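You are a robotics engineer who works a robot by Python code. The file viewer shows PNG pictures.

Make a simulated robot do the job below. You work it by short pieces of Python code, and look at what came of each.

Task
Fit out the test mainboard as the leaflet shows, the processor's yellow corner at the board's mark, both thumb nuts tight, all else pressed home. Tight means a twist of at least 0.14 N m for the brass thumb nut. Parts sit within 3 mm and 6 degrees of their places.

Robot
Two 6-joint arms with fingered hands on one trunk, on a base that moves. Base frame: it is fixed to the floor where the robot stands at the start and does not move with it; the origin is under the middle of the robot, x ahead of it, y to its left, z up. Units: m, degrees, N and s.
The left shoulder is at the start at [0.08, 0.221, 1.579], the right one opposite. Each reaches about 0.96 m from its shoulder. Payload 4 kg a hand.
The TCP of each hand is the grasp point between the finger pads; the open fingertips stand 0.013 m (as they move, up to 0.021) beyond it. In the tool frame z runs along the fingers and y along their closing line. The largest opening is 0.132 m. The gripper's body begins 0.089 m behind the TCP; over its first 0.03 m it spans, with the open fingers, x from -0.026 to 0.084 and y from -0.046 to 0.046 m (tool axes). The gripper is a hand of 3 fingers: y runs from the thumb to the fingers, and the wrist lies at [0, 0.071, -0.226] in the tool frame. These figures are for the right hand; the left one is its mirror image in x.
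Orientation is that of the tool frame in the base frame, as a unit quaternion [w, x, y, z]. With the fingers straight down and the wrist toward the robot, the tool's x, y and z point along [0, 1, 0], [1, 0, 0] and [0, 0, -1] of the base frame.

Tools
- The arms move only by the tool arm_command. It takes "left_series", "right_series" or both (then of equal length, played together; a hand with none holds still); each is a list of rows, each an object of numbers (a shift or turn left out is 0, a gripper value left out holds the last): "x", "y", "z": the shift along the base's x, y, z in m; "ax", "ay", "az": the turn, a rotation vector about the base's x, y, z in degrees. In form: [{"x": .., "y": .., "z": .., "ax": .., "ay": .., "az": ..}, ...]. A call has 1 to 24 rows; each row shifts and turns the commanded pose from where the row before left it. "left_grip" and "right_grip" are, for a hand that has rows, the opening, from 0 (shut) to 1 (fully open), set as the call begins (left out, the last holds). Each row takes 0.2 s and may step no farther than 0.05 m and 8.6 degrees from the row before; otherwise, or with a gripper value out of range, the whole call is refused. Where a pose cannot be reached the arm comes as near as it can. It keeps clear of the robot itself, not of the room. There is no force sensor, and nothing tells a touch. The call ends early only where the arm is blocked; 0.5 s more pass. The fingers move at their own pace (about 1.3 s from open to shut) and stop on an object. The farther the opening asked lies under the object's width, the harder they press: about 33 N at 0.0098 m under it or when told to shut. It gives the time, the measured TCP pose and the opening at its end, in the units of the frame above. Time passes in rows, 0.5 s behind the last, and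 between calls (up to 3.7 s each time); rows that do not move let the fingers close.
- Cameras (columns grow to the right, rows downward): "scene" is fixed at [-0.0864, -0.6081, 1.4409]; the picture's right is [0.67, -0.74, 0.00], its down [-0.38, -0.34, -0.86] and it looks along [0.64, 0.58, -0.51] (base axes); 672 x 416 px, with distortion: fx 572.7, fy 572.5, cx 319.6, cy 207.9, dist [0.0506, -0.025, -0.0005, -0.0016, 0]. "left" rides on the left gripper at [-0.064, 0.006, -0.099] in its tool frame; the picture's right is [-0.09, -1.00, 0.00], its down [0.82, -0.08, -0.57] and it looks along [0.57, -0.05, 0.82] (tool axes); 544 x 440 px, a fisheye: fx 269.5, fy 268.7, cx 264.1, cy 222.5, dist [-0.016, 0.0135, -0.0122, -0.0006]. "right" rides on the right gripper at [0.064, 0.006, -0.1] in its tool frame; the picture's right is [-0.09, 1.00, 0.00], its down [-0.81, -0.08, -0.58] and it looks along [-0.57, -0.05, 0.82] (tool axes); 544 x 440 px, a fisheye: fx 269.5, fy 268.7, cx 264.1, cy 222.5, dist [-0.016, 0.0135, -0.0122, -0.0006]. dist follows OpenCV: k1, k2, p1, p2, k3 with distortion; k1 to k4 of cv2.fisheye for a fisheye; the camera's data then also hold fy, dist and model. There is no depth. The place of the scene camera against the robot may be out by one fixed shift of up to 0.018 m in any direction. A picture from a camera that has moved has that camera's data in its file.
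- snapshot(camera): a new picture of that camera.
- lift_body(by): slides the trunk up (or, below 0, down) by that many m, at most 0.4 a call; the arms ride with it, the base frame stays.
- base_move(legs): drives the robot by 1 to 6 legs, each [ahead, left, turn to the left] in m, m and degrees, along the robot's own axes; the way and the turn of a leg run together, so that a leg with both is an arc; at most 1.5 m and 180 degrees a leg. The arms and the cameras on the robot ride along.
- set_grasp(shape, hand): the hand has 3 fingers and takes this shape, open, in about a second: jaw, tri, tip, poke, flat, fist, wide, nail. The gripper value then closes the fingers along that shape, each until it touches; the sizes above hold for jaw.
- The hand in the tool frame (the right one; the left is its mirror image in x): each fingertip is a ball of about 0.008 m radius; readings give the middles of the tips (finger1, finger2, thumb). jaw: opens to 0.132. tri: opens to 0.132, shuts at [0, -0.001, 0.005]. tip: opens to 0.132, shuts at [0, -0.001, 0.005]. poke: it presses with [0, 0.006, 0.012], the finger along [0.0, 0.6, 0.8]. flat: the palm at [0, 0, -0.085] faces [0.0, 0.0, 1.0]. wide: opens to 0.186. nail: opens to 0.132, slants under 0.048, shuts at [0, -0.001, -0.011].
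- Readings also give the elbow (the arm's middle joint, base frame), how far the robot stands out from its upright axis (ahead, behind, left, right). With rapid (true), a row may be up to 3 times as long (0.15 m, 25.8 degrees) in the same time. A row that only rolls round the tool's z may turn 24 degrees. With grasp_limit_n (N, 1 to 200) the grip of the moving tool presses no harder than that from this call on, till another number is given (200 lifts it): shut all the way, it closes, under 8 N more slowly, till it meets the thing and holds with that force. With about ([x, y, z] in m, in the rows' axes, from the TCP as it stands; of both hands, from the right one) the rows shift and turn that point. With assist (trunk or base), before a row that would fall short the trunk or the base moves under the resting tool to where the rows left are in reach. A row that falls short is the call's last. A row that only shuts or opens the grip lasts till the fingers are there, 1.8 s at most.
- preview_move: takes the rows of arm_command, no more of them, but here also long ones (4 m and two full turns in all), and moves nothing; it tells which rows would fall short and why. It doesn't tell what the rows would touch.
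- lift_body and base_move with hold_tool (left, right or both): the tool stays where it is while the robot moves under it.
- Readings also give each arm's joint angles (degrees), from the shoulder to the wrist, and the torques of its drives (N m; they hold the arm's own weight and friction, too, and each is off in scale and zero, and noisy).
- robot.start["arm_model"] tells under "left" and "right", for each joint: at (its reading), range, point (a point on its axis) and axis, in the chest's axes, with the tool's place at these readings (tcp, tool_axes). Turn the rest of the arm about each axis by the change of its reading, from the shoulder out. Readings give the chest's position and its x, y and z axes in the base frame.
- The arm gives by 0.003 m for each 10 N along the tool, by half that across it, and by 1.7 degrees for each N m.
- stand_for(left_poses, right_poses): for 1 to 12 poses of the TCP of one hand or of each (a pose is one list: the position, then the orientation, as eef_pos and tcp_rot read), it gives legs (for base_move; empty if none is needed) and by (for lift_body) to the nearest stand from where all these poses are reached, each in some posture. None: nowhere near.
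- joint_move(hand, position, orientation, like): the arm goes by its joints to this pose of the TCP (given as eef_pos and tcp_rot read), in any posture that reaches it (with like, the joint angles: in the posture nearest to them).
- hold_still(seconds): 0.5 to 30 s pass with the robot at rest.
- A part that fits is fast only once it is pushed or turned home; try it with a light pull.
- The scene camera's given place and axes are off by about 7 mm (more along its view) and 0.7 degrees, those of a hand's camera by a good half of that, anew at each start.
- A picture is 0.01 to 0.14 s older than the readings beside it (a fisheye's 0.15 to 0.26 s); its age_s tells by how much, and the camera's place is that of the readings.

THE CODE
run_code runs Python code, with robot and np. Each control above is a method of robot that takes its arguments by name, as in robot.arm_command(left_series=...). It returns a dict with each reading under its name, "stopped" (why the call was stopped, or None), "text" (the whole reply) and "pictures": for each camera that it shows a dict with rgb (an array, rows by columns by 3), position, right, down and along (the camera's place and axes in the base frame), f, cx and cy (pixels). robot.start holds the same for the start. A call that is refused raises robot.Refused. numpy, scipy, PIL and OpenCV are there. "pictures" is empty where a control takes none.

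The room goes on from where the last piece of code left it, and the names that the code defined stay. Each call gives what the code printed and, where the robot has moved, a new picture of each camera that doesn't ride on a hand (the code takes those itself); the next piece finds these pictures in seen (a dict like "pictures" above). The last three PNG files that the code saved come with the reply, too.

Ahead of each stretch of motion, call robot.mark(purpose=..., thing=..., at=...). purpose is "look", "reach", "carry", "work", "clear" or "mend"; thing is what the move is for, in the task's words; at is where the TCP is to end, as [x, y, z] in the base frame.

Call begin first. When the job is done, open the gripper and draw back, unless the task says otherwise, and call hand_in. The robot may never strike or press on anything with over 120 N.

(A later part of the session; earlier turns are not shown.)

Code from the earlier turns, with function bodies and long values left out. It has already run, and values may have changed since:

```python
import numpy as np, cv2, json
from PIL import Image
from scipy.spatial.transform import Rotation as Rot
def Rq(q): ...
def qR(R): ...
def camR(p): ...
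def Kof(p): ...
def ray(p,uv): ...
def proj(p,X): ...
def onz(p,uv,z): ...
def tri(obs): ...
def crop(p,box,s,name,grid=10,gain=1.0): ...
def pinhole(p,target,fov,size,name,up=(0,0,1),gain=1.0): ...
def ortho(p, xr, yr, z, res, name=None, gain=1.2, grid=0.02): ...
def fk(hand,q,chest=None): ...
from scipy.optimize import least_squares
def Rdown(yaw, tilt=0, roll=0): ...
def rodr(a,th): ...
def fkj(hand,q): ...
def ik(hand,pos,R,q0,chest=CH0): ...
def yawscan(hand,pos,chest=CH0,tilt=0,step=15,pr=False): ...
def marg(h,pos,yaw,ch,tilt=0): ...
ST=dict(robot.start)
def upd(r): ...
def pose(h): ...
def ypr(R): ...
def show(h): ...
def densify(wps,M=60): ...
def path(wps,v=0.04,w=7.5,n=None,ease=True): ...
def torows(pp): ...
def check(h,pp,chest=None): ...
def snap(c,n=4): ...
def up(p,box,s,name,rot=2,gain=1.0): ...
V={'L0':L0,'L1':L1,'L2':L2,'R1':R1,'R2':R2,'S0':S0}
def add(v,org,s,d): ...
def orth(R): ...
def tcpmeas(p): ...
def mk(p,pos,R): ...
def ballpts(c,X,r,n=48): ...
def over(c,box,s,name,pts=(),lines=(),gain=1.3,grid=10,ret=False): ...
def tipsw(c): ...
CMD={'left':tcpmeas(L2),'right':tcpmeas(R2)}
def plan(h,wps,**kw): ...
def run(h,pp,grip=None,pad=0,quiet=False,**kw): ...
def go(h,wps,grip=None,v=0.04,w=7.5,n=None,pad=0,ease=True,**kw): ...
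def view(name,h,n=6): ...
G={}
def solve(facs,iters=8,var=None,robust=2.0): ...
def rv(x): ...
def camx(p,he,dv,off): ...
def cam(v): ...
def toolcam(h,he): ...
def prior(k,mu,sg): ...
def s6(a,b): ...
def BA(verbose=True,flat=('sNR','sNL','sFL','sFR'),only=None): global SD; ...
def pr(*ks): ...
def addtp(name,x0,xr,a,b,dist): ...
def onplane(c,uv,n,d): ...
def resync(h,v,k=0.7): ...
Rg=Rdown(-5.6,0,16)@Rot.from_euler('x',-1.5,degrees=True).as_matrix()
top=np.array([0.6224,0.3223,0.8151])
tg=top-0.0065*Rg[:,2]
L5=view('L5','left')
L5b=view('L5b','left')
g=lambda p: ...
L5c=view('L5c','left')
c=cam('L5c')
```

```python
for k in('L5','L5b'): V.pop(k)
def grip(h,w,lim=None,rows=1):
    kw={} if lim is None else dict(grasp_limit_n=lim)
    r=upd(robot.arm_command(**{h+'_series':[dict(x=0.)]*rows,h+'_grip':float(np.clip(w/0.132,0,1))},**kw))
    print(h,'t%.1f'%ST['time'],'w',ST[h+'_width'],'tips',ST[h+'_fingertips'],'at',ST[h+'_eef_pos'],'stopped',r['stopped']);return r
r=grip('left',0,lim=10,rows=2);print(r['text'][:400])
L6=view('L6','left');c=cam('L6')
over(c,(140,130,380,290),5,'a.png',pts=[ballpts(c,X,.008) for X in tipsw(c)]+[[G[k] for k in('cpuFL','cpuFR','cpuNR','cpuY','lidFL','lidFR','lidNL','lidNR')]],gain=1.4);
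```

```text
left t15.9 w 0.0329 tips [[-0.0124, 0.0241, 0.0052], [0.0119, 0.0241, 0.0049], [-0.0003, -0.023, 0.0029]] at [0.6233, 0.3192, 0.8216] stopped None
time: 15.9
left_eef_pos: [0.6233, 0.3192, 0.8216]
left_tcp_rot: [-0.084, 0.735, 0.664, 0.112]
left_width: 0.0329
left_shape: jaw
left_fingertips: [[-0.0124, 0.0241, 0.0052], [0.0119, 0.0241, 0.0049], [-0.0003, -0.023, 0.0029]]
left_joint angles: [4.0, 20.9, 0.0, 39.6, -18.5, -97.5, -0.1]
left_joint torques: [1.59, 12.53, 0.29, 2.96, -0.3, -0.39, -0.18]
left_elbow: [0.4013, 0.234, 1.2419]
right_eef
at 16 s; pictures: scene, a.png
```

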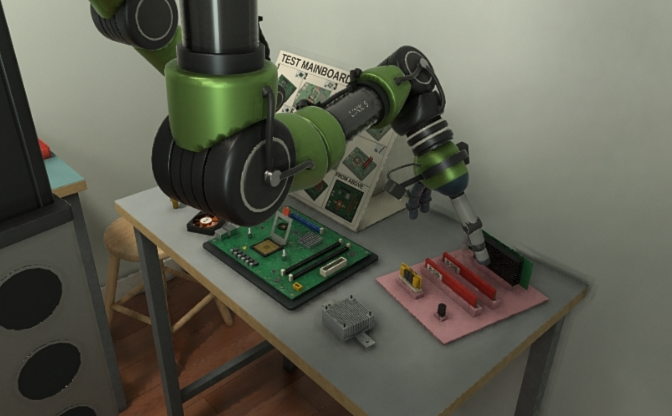

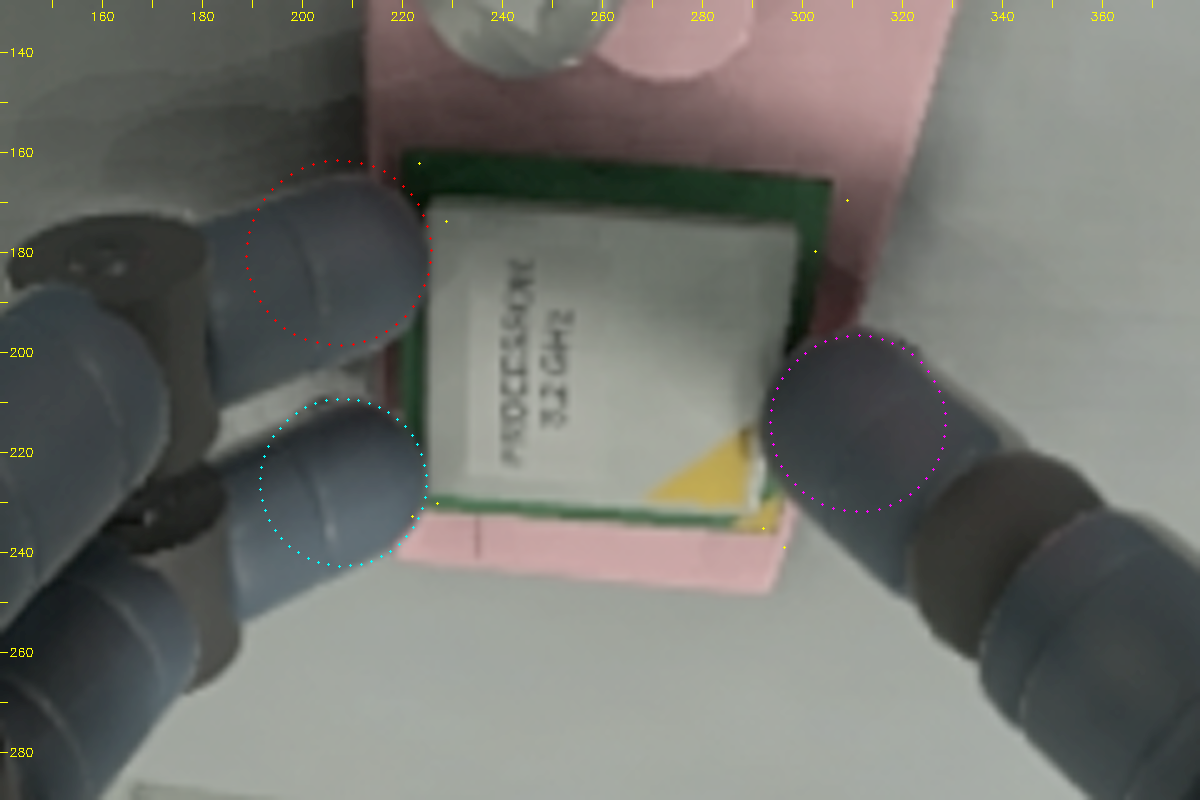

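```python
crop(V['L5c'],(170,40,370,270),3,'a.png',gain=1.4);a=np.array(Image.open('a.png'));crop(L6,(170,40,370,270),3,'a.png',gain=1.4);b=np.array(Image.open('a.png'))
Image.fromarray(np.hstack([a,b])).save('a.png')
```

```text
at 16 s; pictures: a.png
```

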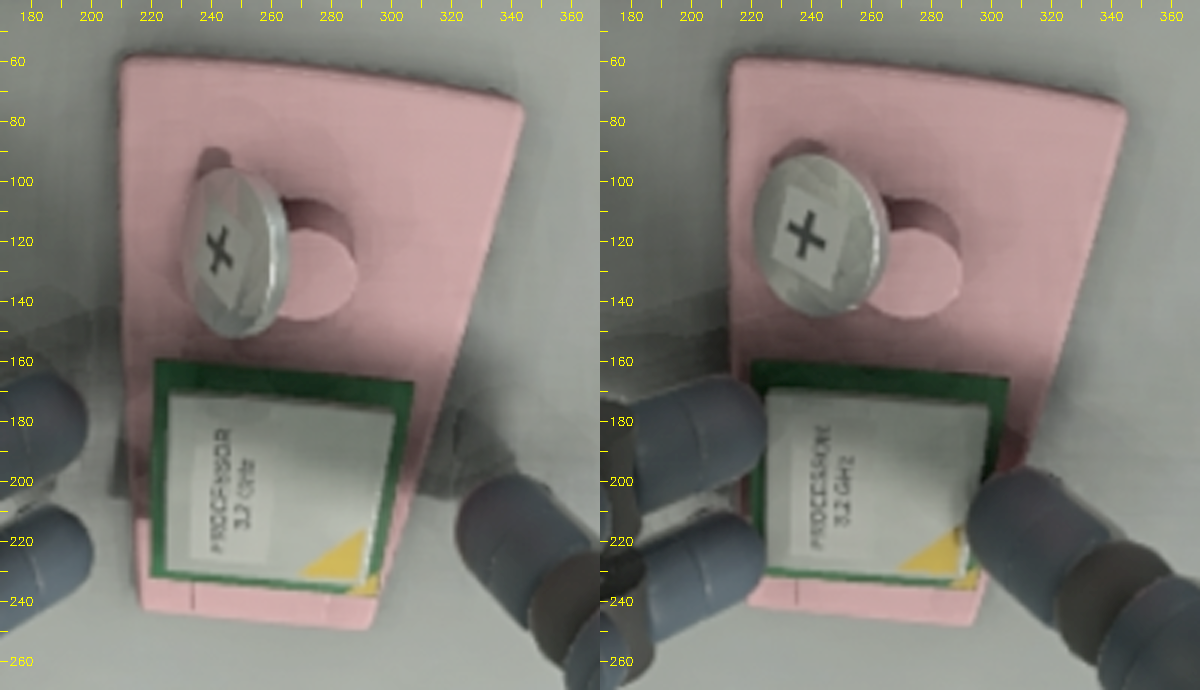

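```python
p0,R0c=CMD['left'];Rf=Rdown(-5.6)@Rot.from_euler('x',-1.5,degrees=True).as_matrix()
tg=np.array([0.6244,0.3403+0.002,0.8295])
robot.mark(purpose='carry',thing='processor (set flat on its block for a new grip)',at=list(tg))
go('left',[(p0+[0,-0.001,0.009],Rdown(-5.6,0,12)@Rot.from_euler('x',-1.5,degrees=True).as_matrix()),(np.array([0.6238,0.334,0.8335]),Rdown(-5.6,0,3)@Rot.from_euler('x',-1.5,degrees=True).as_matrix()),(tg,Rf)],v=0.008,w=5,pad=1)
L7=view('L7','left');c=cam('L7');print(ST['left_fingertips'])
over(c,(140,100,380,290),5,'a.png',pts=[ballpts(c,X,.008) for X in tipsw(c)]+[[G[k] for k in('pedFL','pedNL','mFL','mNL','post')]],gain=1.4);
```

```text
left t17.9 at [0.6262 0.3416 0.829 ] err mm [ 1.8 -0.7 -0.5] deg [-0.01 -0.04  0.01] w 0.0099 q [14.2, 23.6, 0.0, 38.8, -12.2, -99.0, -17.6] tau [1.32, 14.32, 0.23, 3.48, -0.41, -0.25, -0.07] stopped None
[[-0.0115, 0.0152, 0.0054], [0.0119, 0.0057, 0.0046], [-0.0002, -0.0154, 0.0047]]
at 18 s; pictures: scene, a.png
```

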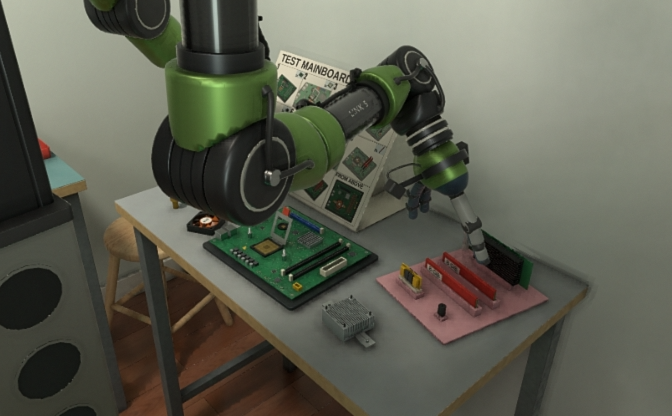

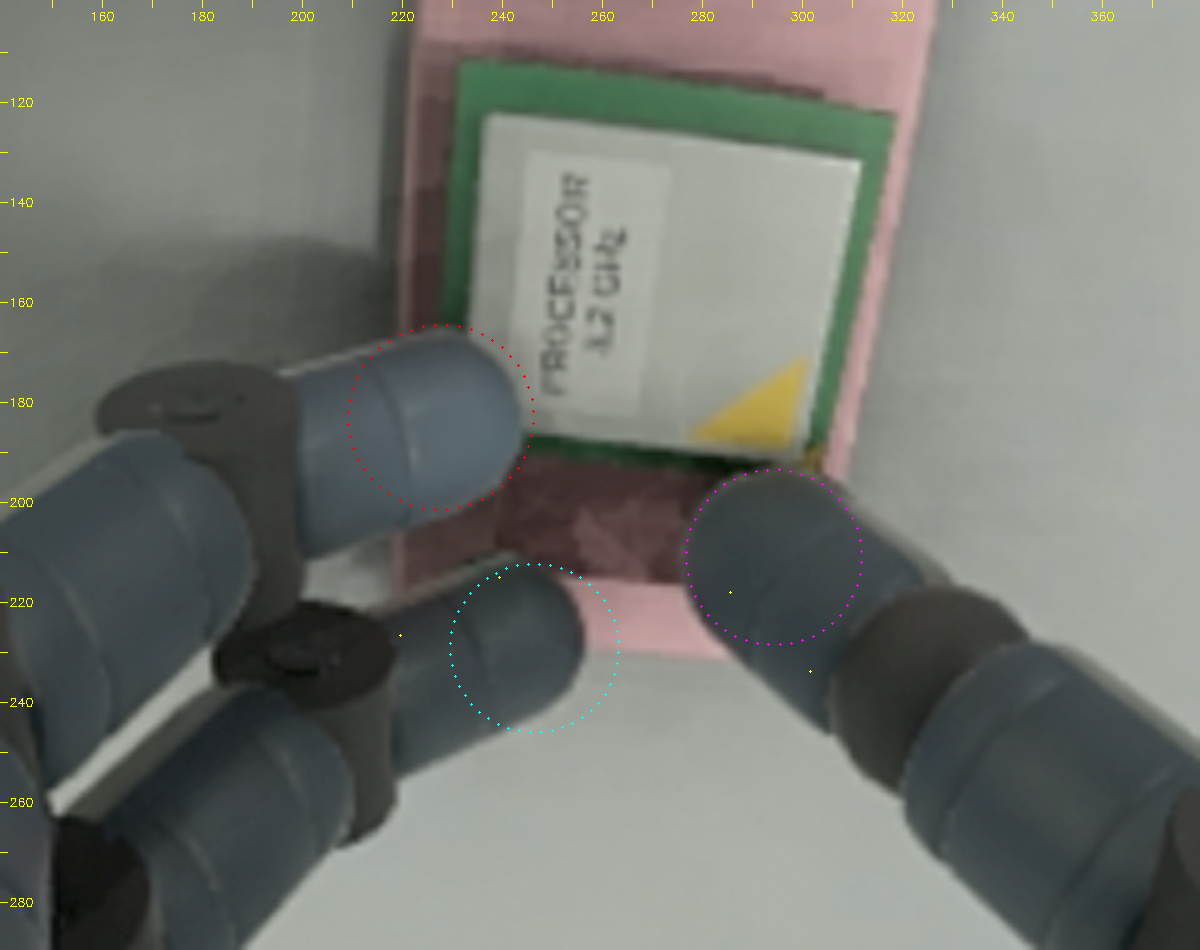

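```python
def pix(org,s,d): return {k:np.array([org[0]+(X+.5)/s-.5,org[1]+(Y+.5)/s-.5]) for k,(X,Y) in d.items()}
def fitpose(obs,model,t0,R0,prior_sd=None,verbose=True,sig=0.4):
    # obs: list of (cam,{name:uv})
    def f(x):
        R=rv(x[3:])@R0;t=t0+x[:3]
        r=[((proj(c,[t+R@np.array(model[k]) for k in d])-np.array(list(d.values())))/sig).ravel() for c,d in obs]
        if prior_sd is not None: r.append(x/np.array(prior_sd))
        return np.concatenate(r)
    s=least_squares(f,np.zeros(6),x_scale=1e-3,loss='soft_l1');x=s.x;R=rv(x[3:])@R0;t=t0+x[:3]
    sd=np.sqrt(np.diag(np.linalg.pinv(s.jac.T@s.jac)))
    if verbose: print('t',t.round(4),'ypr',Rot.from_matrix(R).as_euler('ZYX',degrees=True).round(2),'sd',(sd[:3]*1e3).round(2),np.degrees(sd[3:]).round(2),'rms px %.2f'%(np.sqrt(np.mean(s.fun**2))*sig))
    return t,R
def Rz(a): return rv([0,0,np.radians(a)])
a_=0.0185;b_=0.0152
# origin: middle of the substrate's top; x far, y left
CPU=dict(lidFR=(b_,-b_,.002),lidNR=(-b_,-b_,.002),lidNL=(-b_,b_,.002),lidFL=(b_,b_,.002),FRb=(a_,-a_,-.002),NRb=(-a_,-a_,-.002),NL=(-a_,a_,0),FL=(a_,a_,0))
o7=pix((140,100),5,dict(lidFR=(485,112),lidNR=(864,160),lidNL=(803,459),FRb=(462,59),NRb=(896,116)))
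fitpose([(cam('L7'),o7)],CPU,np.array([.622,.322,.815]),Rz(-6))
o5=pix((140,130),5,dict(lidFR=(432,206),lidNR=(809,239),lidNL=(759,522),lidFL=(426,503),FRb=(409,147),NRb=(841,187),NL=(779,547),FL=(401,512)))
t5,R5=fitpose([(cam('L5c'),o5)],CPU,np.array([.622,.322,.815]),Rz(-6))
o6=pix((140,130),5,dict(lidFR=(430,197),lidNR=(798,226),lidNL=(757,513),lidFL=(426,496),FRb=(402,148),NRb=(833,181),NL=(776,534)))
t6,R6=fitpose([(cam('L6'),o6)],CPU,np.array([.622,.322,.815]),Rz(-6))
print('tips in cpu frame at L6',[(R6.T@(X-t6)*1e3).round(1) for X in tipsw(cam('L6'))])
print('tips now',np.round(tipsw(cam('L7')),4))
crop(L7,(170,20,380,260),4,'a.png',gain=1.4)
```

```text
t [0.6218 0.3196 0.8155] ypr [-5.43  6.57 -7.62] sd [0.15 0.32 1.11] [1.1 3.8 1. ] rms px 0.64
t [0.6225 0.3182 0.815 ] ypr [-5.39 -0.02 15.47] sd [0.18 0.69 0.7 ] [0.99 1.01 0.6 ] rms px 0.66
t [0.6234 0.3176 0.8145] ypr [-5.23 -1.3  16.49] sd [0.11 0.51 0.48] [0.77 0.86 0.47] rms px 0.65
tips in cpu frame at L6 [array([23.4, -9.3,  0.9]), array([23.7, 15. ,  1. ]), array([-23.5,   3.3,   2.8])]
tips now [[0.6404 0.3287 0.824 ]
 [0.6332 0.3529 0.8245]
 [0.611  0.3429 0.8239]]
at 18 s; pictures: a.png
```

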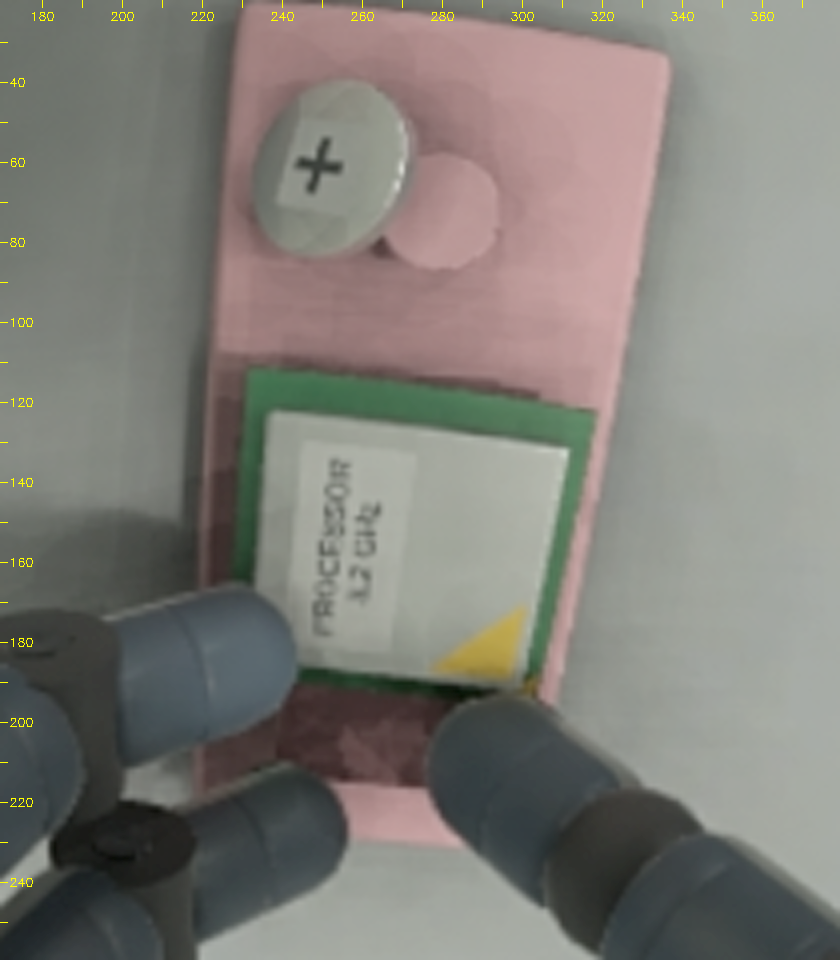

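```python
c=cam('L7')
for z in (0.817,0.819,0.821):
    X=onz(c,[o7['lidFR'],o7['lidNR'],o7['lidNL']],z);Y=onz(c,[o7['FRb'],o7['NRb']],z-.004)
    print(z,np.linalg.norm(X[0]-X[1]).round(4),np.linalg.norm(X[1]-X[2]).round(4),np.degrees(np.arccos((X[0]-X[1])@(X[2]-X[1])/np.linalg.norm(X[0]-X[1])/np.linalg.norm(X[2]-X[1]))).round(1),np.linalg.norm(Y[0]-Y[1]).round(4),X.round(4).tolist())
m7=pix((170,20),4,dict(mFR=(243,3),mNR=(672,55),mFL=(193,790),post=(441,211)))
for k in m7: print(k,onz(c,m7[k],G[k][2]).round(4),G[k].round(4))
crop(L7,(0,0,544,440),2,'a.png',grid=20);crop(V['L5c'],(0,0,544,440),2,'b.png',grid=20)
crop(L7,(210,100,330,220),9,'c.png',gain=1.8)
```

```text
0.817 0.0319 0.0292 90.0 0.0374 [[0.6361, 0.3035, 0.817], [0.6045, 0.3074, 0.817], [0.6081, 0.3364, 0.817]]
0.819 0.0313 0.0287 90.0 0.0368 [[0.6359, 0.303, 0.819], [0.6048, 0.3068, 0.819], [0.6083, 0.3353, 0.819]]
0.821 0.0307 0.0282 90.0 0.0361 [[0.6356, 0.3025, 0.821], [0.6051, 0.3063, 0.821], [0.6086, 0.3342, 0.821]]
mFR [[0.6389 0.2585 0.8055]] [0.6386 0.2572 0.8055]
mNR [[0.5932 0.2631 0.8045]] [0.5925 0.2623 0.8045]
mFL [[0.6506 0.3589 0.8054]] [0.6503 0.3654 0.8054]
post [[0.6184 0.2826 0.8152]] [0.6176 0.2821 0.8152]
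at 18 s; pictures: a.png, b.png, c.png
```

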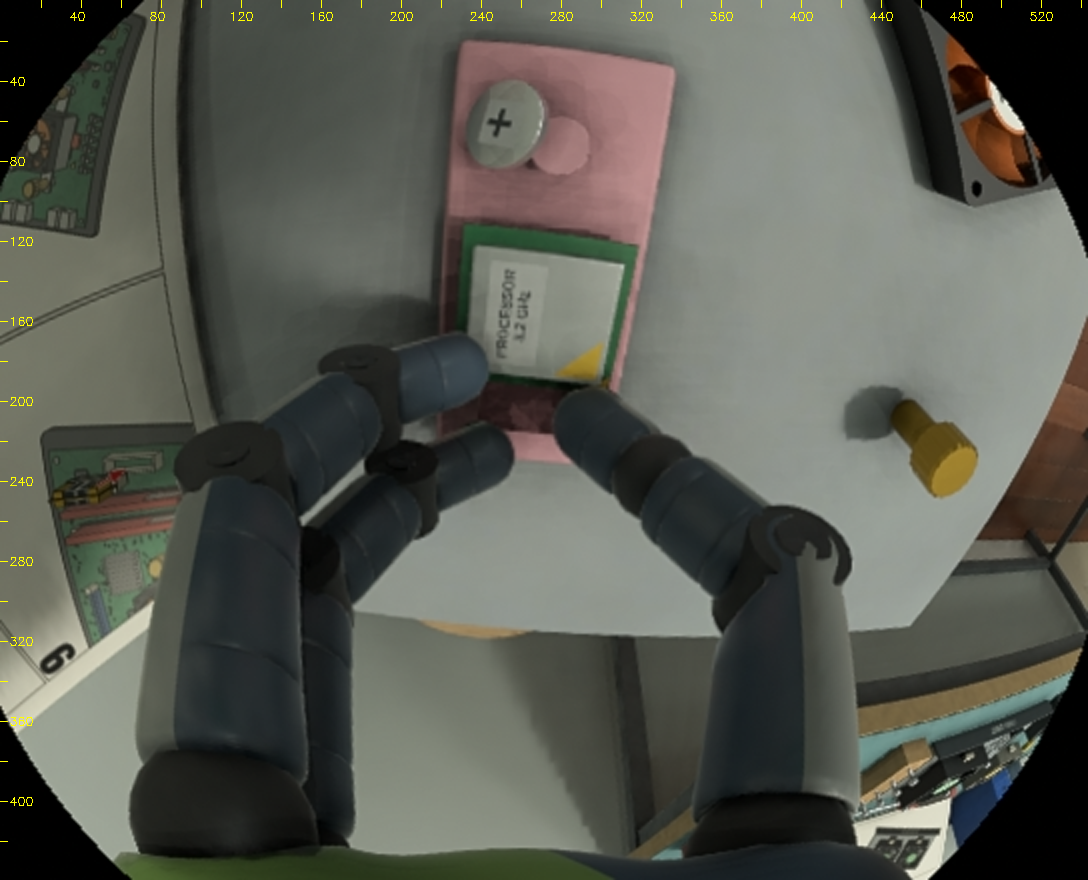

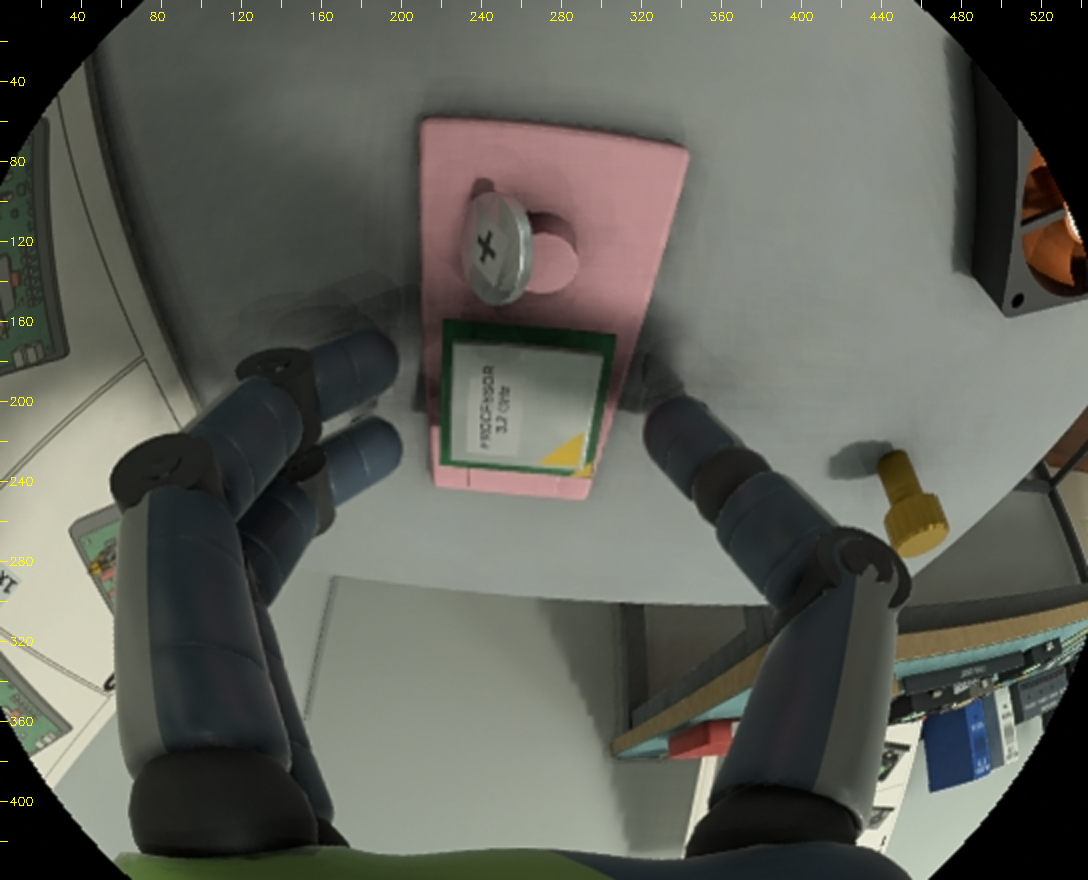

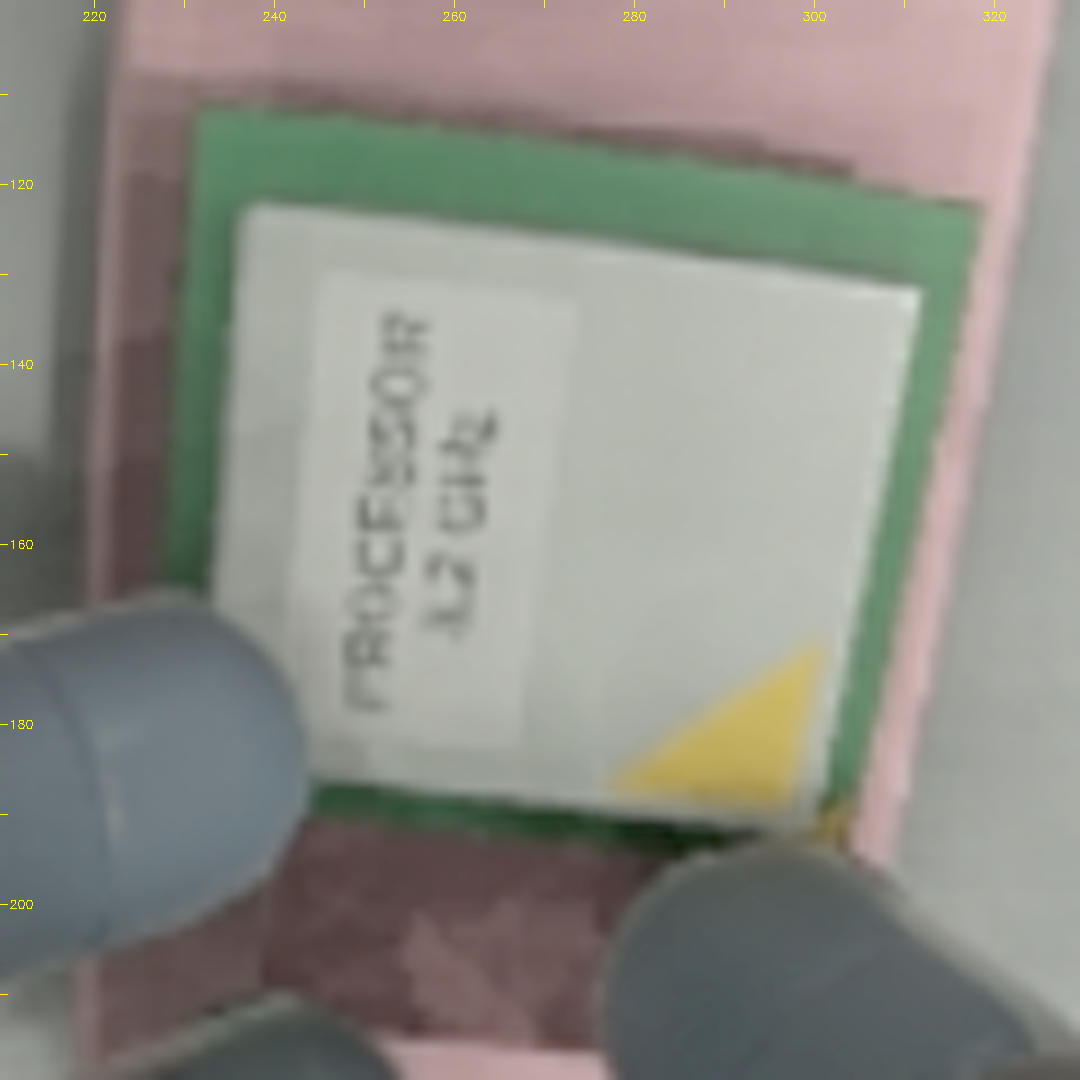

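```python
def Rx(a): return Rot.from_euler('x',a,degrees=True).as_matrix()
Rg=Rdown(-5.8,0,8)@Rx(-4)
print([(Rg@x).round(4) for x in ([-.012,.026,.0055],[.012,.026,.0055],[0,-.027,.004])])
p0,R0c=CMD['left']
robot.mark(purpose='mend',thing='processor',at=[0.622,0.322,0.819])
go('left',[(p0+[0,-0.002,0.007],R0c),(np.array([0.6215,0.3205,0.836]),Rg)],grip=0.052,v=0.01,w=5,pad=1)
L8=view('L8','left');c=cam('L8');print(ST['left_fingertips'])
over(c,(160,90,360,260),6,'a.png',pts=[ballpts(c,X,.008) for X in tipsw(c)]+[[G[k] for k in('cpuFL','cpuFR','cpuNR','cpuY','lidFL','lidFR','lidNL','lidNR','mFL','mNL','post')]],gain=1.4);
```

```text
[array([ 0.025 , -0.014 , -0.0053]), array([ 0.0274,  0.0097, -0.002 ]), array([-0.0264,  0.0035, -0.0058])]
left t19.2 at [0.6227 0.3208 0.8349] err mm [ 1.2  0.3 -1.1] deg [-0.08 -0.06 -0.11] w 0.0514 q [8.2, 16.4, 0.0, 51.2, -14.7, -101.2, -9.8] tau [0.44, 13.15, 0.36, 5.78, -0.48, -0.32, -0.07] stopped None
[[-0.012, 0.0338, 0.0051], [0.0125, 0.034, 0.0054], [-0.0004, -0.035, 0.0044]]
at 19 s; pictures: scene, a.png
```

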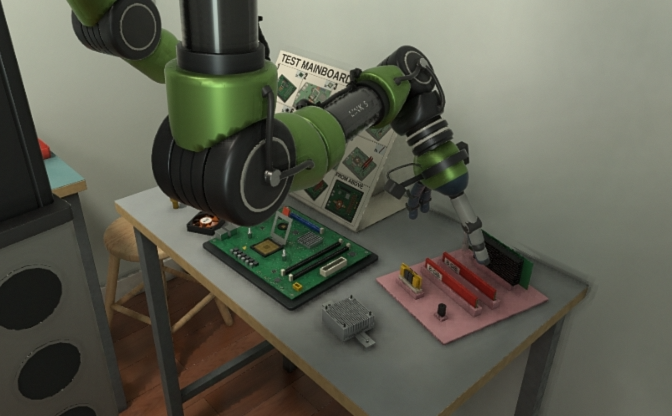

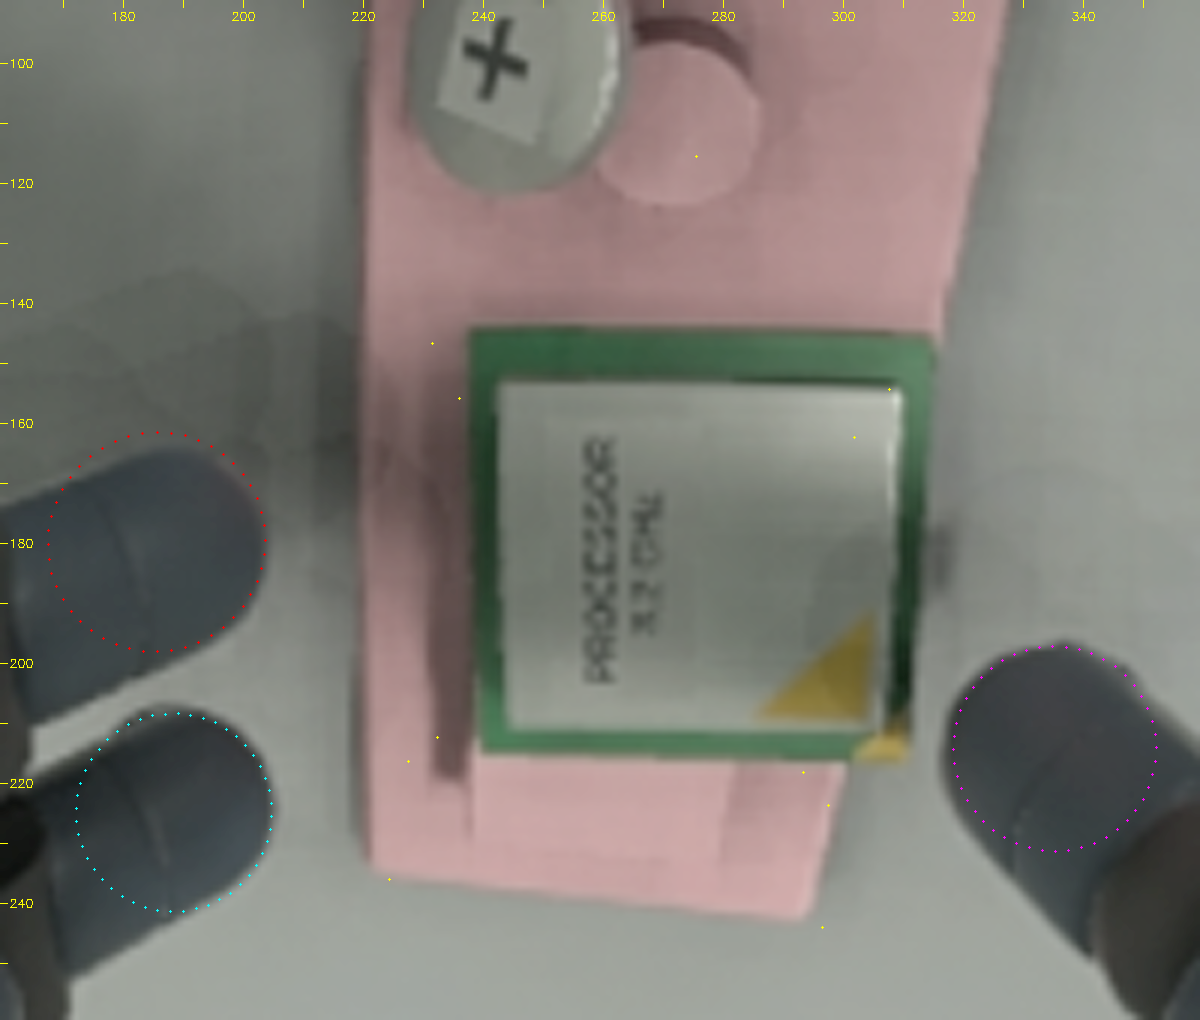

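```python
CPU=dict(lidFR=(.0157,-.0146,.002),lidNR=(-.0157,-.0146,.002),lidNL=(-.0157,.0146,.002),lidFL=(.0157,.0146,.002),FRb=(.0187,-.0187,-.002),NRb=(-.0187,-.0187,-.002),NL=(-.0187,.0187,0),FL=(.0187,.0187,0))
o8=pix((160,90),6,dict(lidFR=(498,381),lidNR=(903,387),lidNL=(880,733),lidFL=(506,728),FRb=(470,327),NRb=(936,333),NL=(908,762),FL=(481,752)))
t8,R8=fitpose([(cam('L8'),o8)],CPU,np.array([.622,.322,.815]),Rz(-6))
t5,R5=fitpose([(cam('L5c'),o5)],CPU,np.array([.622,.322,.815]),Rz(-6))
t6,R6=fitpose([(cam('L6'),o6)],CPU,np.array([.622,.322,.815]),Rz(-6))
print('tips in cpu frame at L6',[(R6.T@(X-t6)*1e3).round(1) for X in tipsw(cam('L6'))])
fitpose([(cam('L7'),o7)],CPU,np.array([.622,.322,.815]),Rz(-6))
ims=[]
for v in('L4','L5c','L7','L8'):
    c=cam(v);u=proj(c,G['nutB'])[0].astype(int);t=np.linspace(0,6.3,30)
    ims.append(over(c,(u[0]-35,u[1]-45,u[0]+25,u[1]+25),5,'a.png',pts=[G['nutB']+0.0105*np.c_[np.cos(t),np.sin(t),0*t]]))
Image.fromarray(np.hstack(ims)).save('a.png')
```

```text
t [0.6173 0.317  0.8137] ypr [-0.39 -1.48 15.97] sd [0.1  0.34 0.55] [1.27 1.5  0.49] rms px 0.45
t [0.6226 0.3197 0.8133] ypr [-5.4  -0.08 18.16] sd [0.11 0.42 0.42] [0.9  1.23 0.48] rms px 0.56
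t [0.6234 0.3187 0.8135] ypr [-5.79 -2.85 19.72] sd [0.09 0.44 0.38] [1.14 0.96 0.44] rms px 0.75
tips in cpu frame at L6 [array([23.6, -9.9,  2. ]), array([23.9, 14.4,  0.8]), array([-23.3,   2.8,   4.5])]
t [0.622  0.3201 0.8151] ypr [-6.65  0.18 -0.01] sd [0.12 0.26 0.87] [1.33 3.73 0.77] rms px 0.54
at 19 s; pictures: a.png
```

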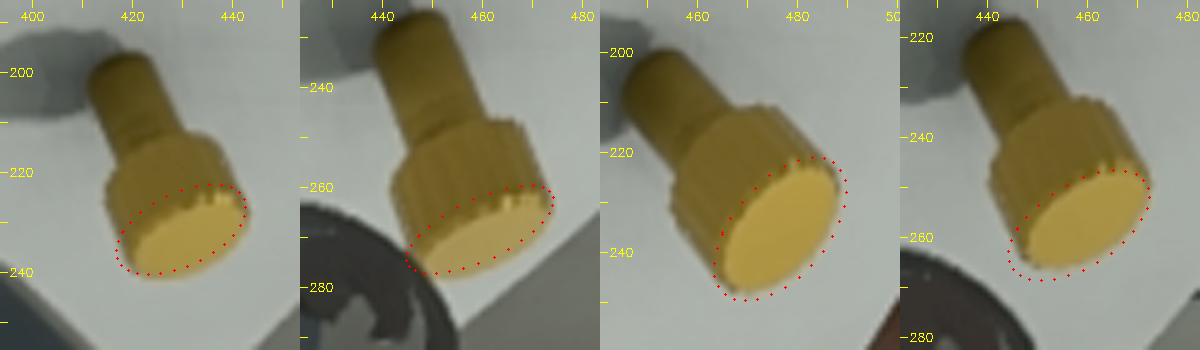

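```python
resync('left','L8',1.0)
Rg=Rdown(-1.2,0,8)@Rx(-5)
tips0=np.array([[-.012,.026,.0055],[.012,.026,.0055],[0,-.027,.004]])
tg=np.array([0.6173,0.3195,0.8130])-np.r_[(Rg@[0,-.0005,.005])[:2],(Rg@tips0[0])[2]]
print(tg,[(R8.T@(tg+Rg@x-t8)*1e3).round(1) for x in tips0],[(tg+Rg@x).round(4) for x in tips0])
go('left',[(tg,Rg)],v=0.008,w=3,pad=1)
grip('left',0,lim=10)
L9=view('L9','left');c=cam('L9')
over(c,(160,120,360,270),6,'a.png',pts=[ballpts(c,X,.008) for X in tipsw(c)],gain=1.4);show('left')
```

```text
resync [ 1.63 -0.63 -0.6 ] [-0.09 -0.1  -0.1 ]
[0.61734766 0.31879957 0.81785183] [array([ 26.2, -10. ,   1.4]), array([26.6, 13.8, -1.9]), array([-26.6,   2.6,  -2.2])] [array([0.6435, 0.3068, 0.813 ]), array([0.644 , 0.3306, 0.8163]), array([0.5908, 0.3202, 0.8116])]
left t20.3 at [0.6183 0.3186 0.8178] err mm [ 1.  -0.2 -0.1] deg [ 0.26  0.13 -0.14] w 0.0515 q [8.4, 17.4, 0.0, 46.5, -12.4, -97.7, -4.8] tau [1.02, 13.59, 0.31, 4.48, -0.11, -0.22, -0.13] stopped None
left t21.8 w 0.0354 tips [[-0.0113, 0.0252, 0.0054], [0.0125, 0.0252, 0.0055], [0.0001, -0.0251, 0.0029]] at [0.6185, 0.3186, 0.8174] stopped None
left t=21.8 [0.6185 0.3186 0.8174] (np.float64(-1.89), array([ 0.092 ,  0.1341, -0.9867])) w 0.0354 q [8.6, 17.1, 0.0, 46.9, -12.2, -97.5, -5.2] tau [1.42, 12.23, 0.29, 4.88, -0.33, -0.66, -0.12] stopped None
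at 22 s; pictures: scene, a.png
```

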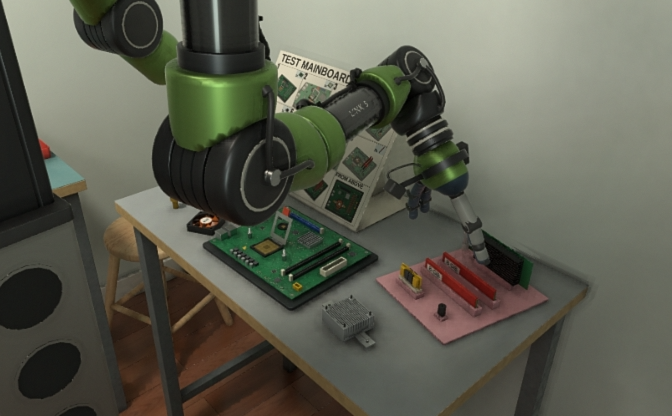

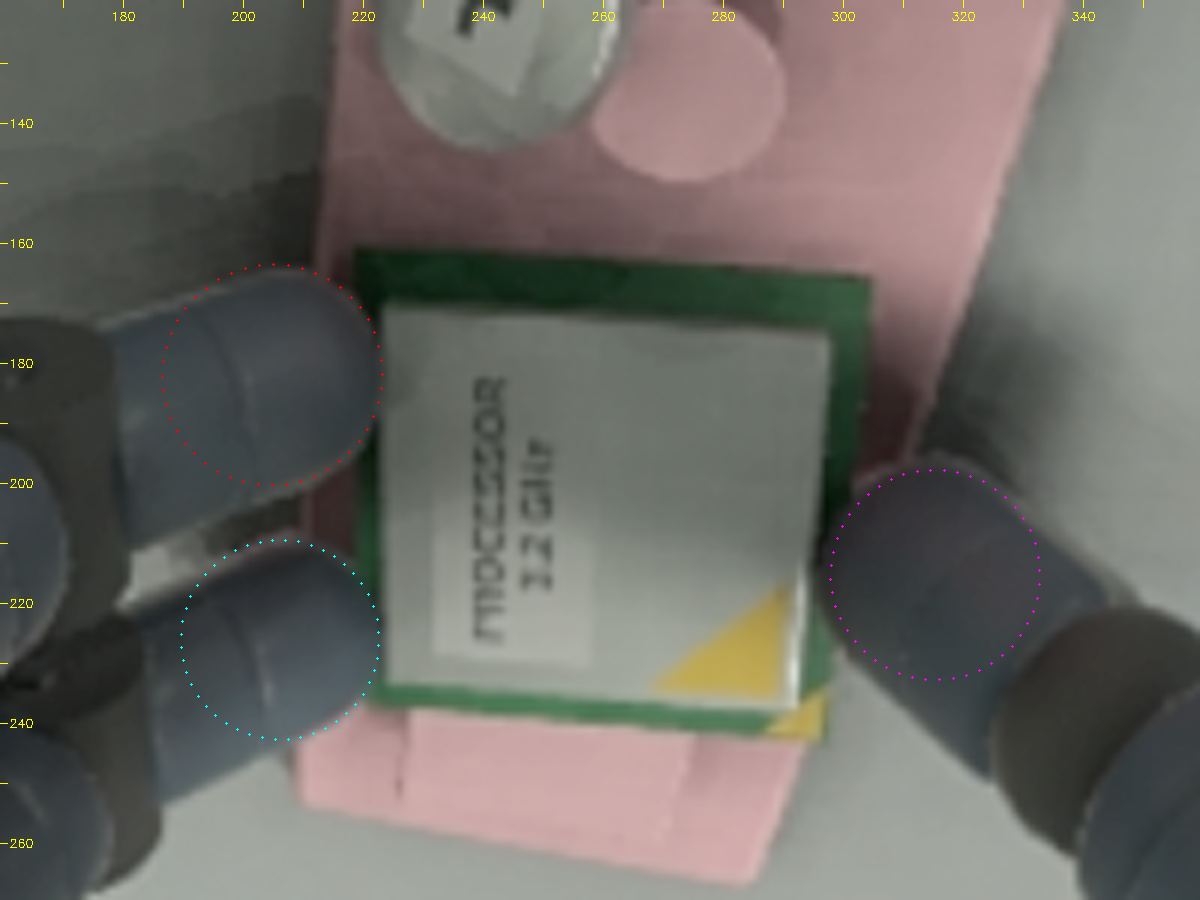

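```python
o9=pix((160,120),6,dict(lidFR=(380,302),lidNR=(831,335),lidNL=(800,711),lidFL=(383,684),FRb=(356,249),NRb=(874,278),NL=(825,741)))
t9,R9=fitpose([(cam('L9'),o9)],CPU,np.array([.617,.317,.814]),Rz(-1))
print('tips in cpu frame',[(R9.T@(X-t9)*1e3).round(1) for X in tipsw(cam('L9'))])
def inhand(v,t,R):
    tt,Rt=cam(v)['tcp'];return Rt.T@(t-tt),Rt.T@R
def toolfor(ih,t,R):
    Rt=R@ih[1].T;return np.array(t)-Rt@ih[0],Rt
ih=inhand('L9',t9,R9);print(ih[0])
ped=np.array([0.6244,0.3403,0.8165])
A=toolfor(ih,ped+[0,0,0.006],Rz(-4.6));print(A[0],ypr(A[1]))
p0,R0c=CMD['left'];Rm=rv(0.4*Rot.from_matrix(A[1]@R0c.T).as_rotvec())@R0c
robot.mark(purpose='carry',thing='processor (set flat on its block for a new grip)',at=list(A[0]))
go('left',[(p0+[0.001,0.001,0.009],Rm),A],v=0.006,w=4,pad=1)
L10=view('L10','left');c=cam('L10')
over(c,(160,100,360,270),6,'a.png',pts=[ballpts(c,X,.008) for X in tipsw(c)]+[[G[k] for k in('pedFL','pedNL','mFL','mNL','post')]],gain=1.4);
```

```text
t [0.6191 0.3166 0.8141] ypr [ 1.38 -2.41 19.36] sd [0.1  0.39 0.46] [1.27 1.22 0.49] rms px 0.71
tips in cpu frame [array([24. , -9.5,  1.7]), array([25.2, 13.8, -3.2]), array([-25.7,   4.1,  -1.3])]
[-0.0028893   0.00078857  0.00380504]
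[0.623842   0.34398039 0.82559702] (np.float64(-6.74), array([ 0.038 , -0.2051, -0.978 ]))
left t24.2 at [0.6225 0.3434 0.8264] err mm [-1.3 -0.6  0.8] deg [ 0.08  0.07 -0.08] w 0.015 q [19.7, 27.8, 0.0, 30.4, -7.4, -95.3, -29.1] tau [1.68, 15.52, 0.36, 4.77, -0.17, -0.01, -0.13] stopped None
at 24 s; pictures: scene, a.png
```

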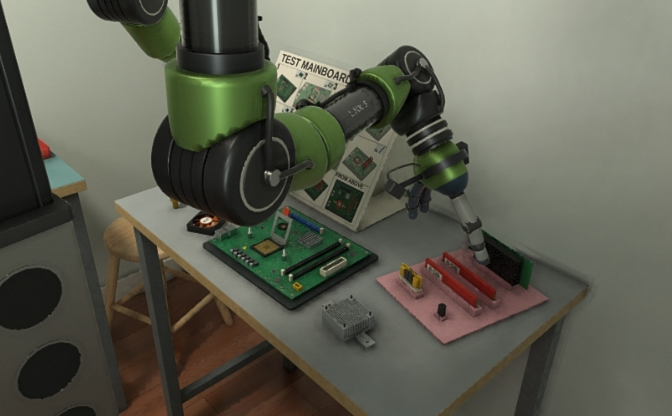

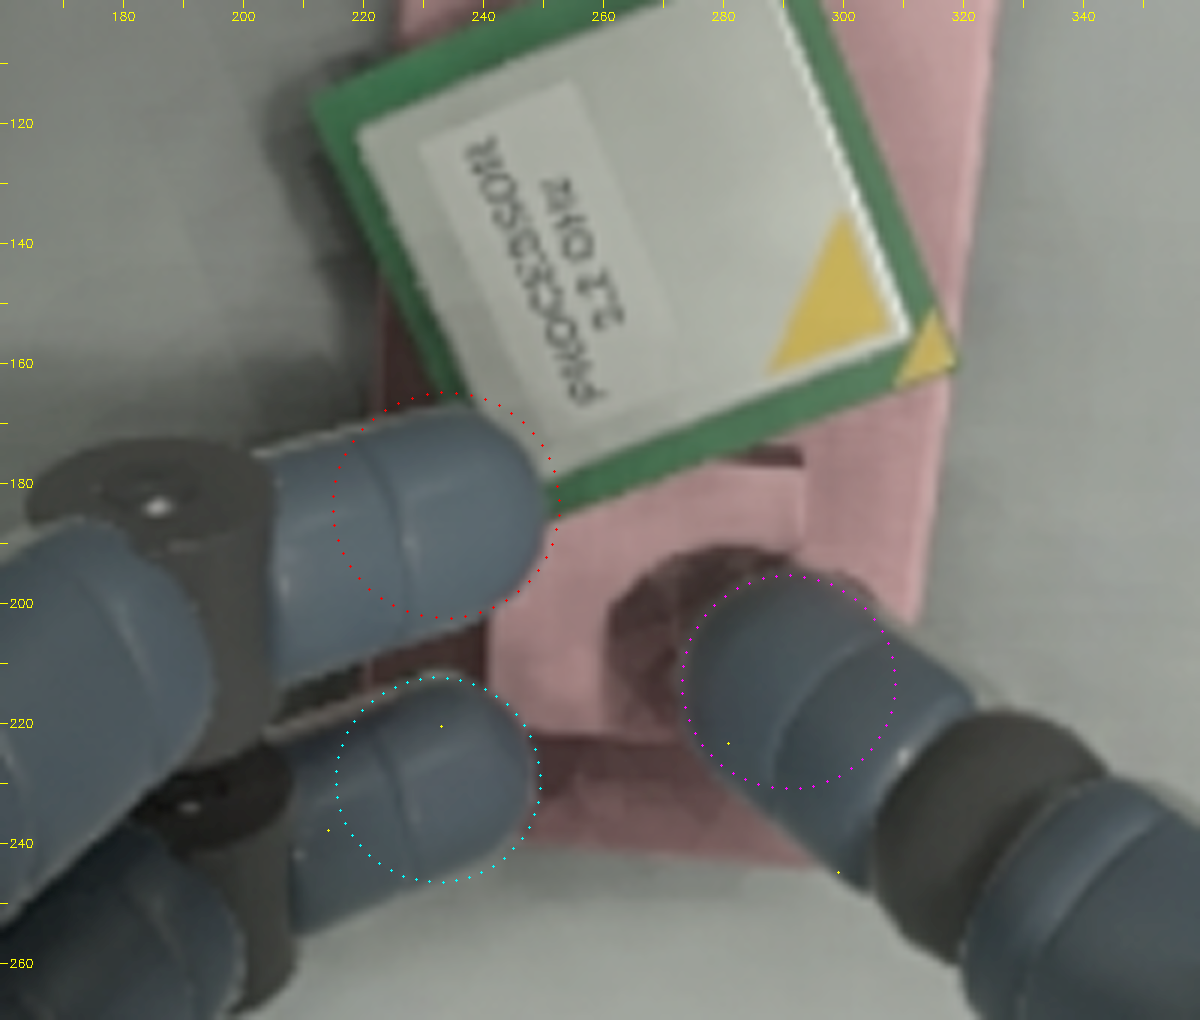

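```python
print(ST['left_fingertips'],np.round(tipsw(cam('L10')),4))
crop(L10,(0,0,544,440),2,'a.png',grid=20);crop(L10,(190,20,350,200),6,'b.png',gain=1.3)
```

```text
[[-0.0122, 0.0124, 0.0037], [0.0115, 0.0122, 0.003], [0.0, -0.0137, 0.0029]] [[0.634  0.3297 0.8255]
 [0.6368 0.3529 0.8215]
 [0.6096 0.3448 0.8222]]
at 24 s; pictures: a.png, b.png
```

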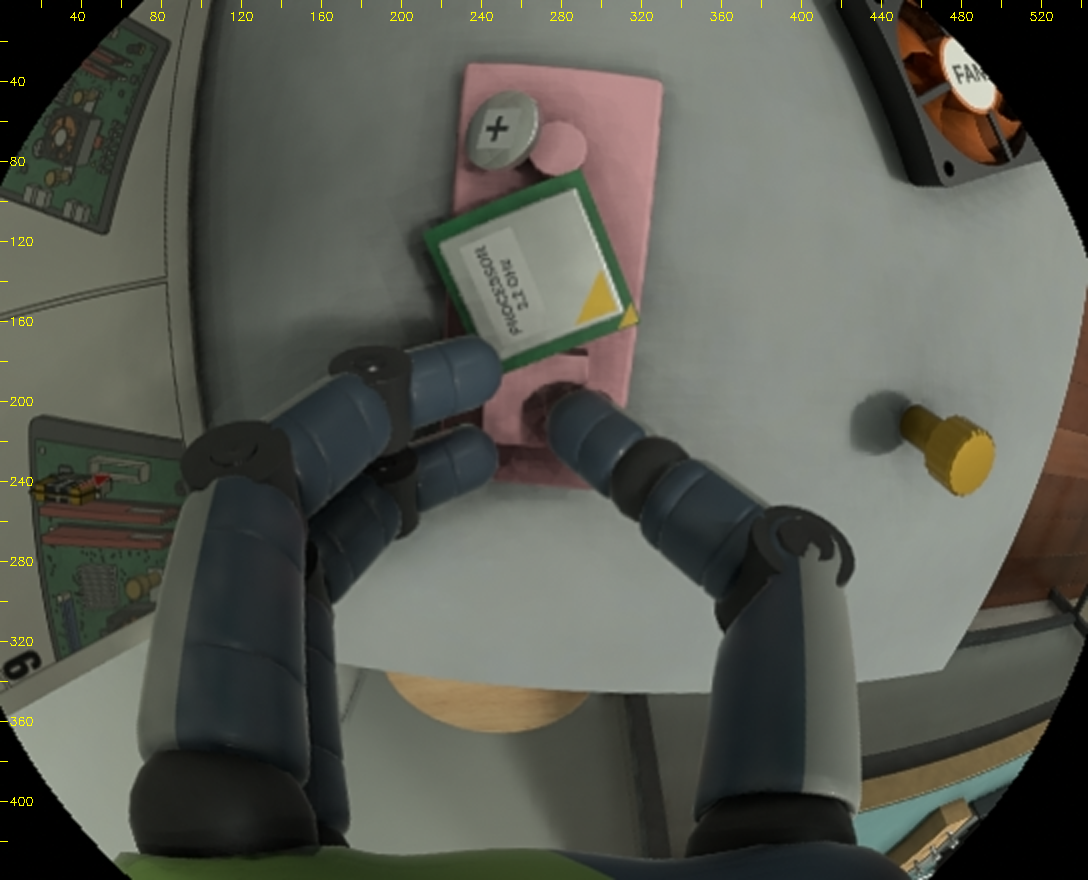

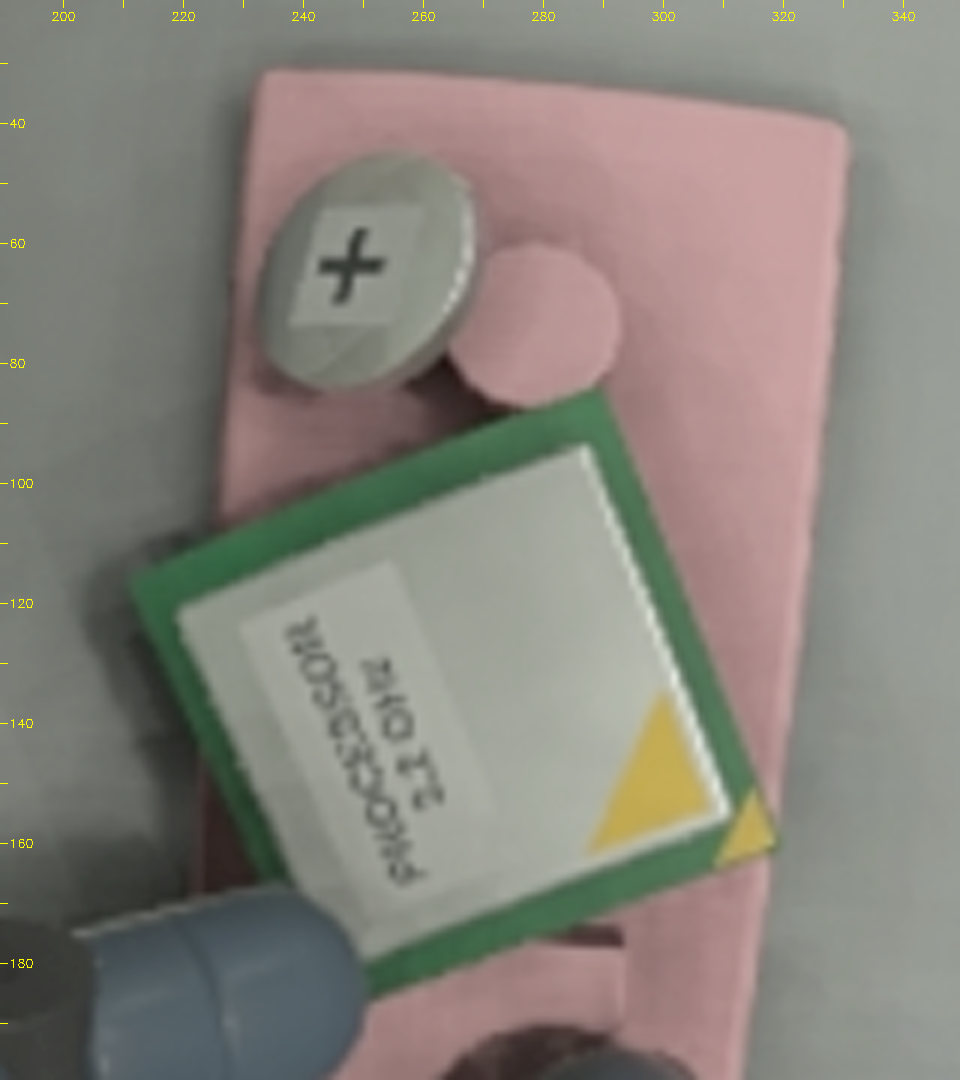

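```python
o10=pix((190,20),6,dict(lidFR=(176,611),lidNR=(590,443),lidNL=(733,819),FRb=(128,574),NRb=(602,390),NL=(777,848)))
t10,R10=fitpose([(cam('L10'),o10)],CPU,np.array([.622,.31,.815]),Rz(20))
for k in CPU: print(k,(t10+R10@np.array(CPU[k])).round(4))
c=cam('L10')
m=pix((190,20),6,dict(mFR=(260,68),mNR=(851,126),post=(535,325)));m.update(pix((160,100),6,dict(pedNR=(804,467),pedFL=(489,733))))
for k,z in dict(mFR=.805,mNR=.805,post=.815,pedNR=.815,pedFL=.815).items(): print(k,onz(c,m[k],z).round(4))
print([(R10.T@(X-t10)*1e3).round(1) for X in tipsw(c)])
```

```text
t [0.6202 0.3113 0.8161] ypr [20.11 -3.58 -1.24] sd [0.13 0.12 0.61] [2.24 1.92 0.25] rms px 0.34
lidFR [0.6397 0.303  0.8194]
lidNR [0.6103 0.2922 0.8174]
lidNL [0.6003 0.3197 0.8168]
lidFL [0.6297 0.3304 0.8187]
FRb [0.6442 0.3002 0.8157]
NRb [0.6092 0.2874 0.8133]
NL [0.5962 0.3225 0.8145]
FL [0.6313 0.3353 0.8169]
mFR [[0.6345 0.2579 0.805 ]]
mNR [[0.5882 0.2634 0.805 ]]
post [[0.6139 0.2828 0.815 ]]
pedNR [[0.6081 0.33   0.815 ]]
pedFL [[0.6334 0.3518 0.815 ]]
[array([19.8, 12.3,  8.4]), array([30.2, 33.2,  4.2]), array([ 2. , 34.9,  6.8])]
at 24 s; pictures: none, as the robot has not moved
```

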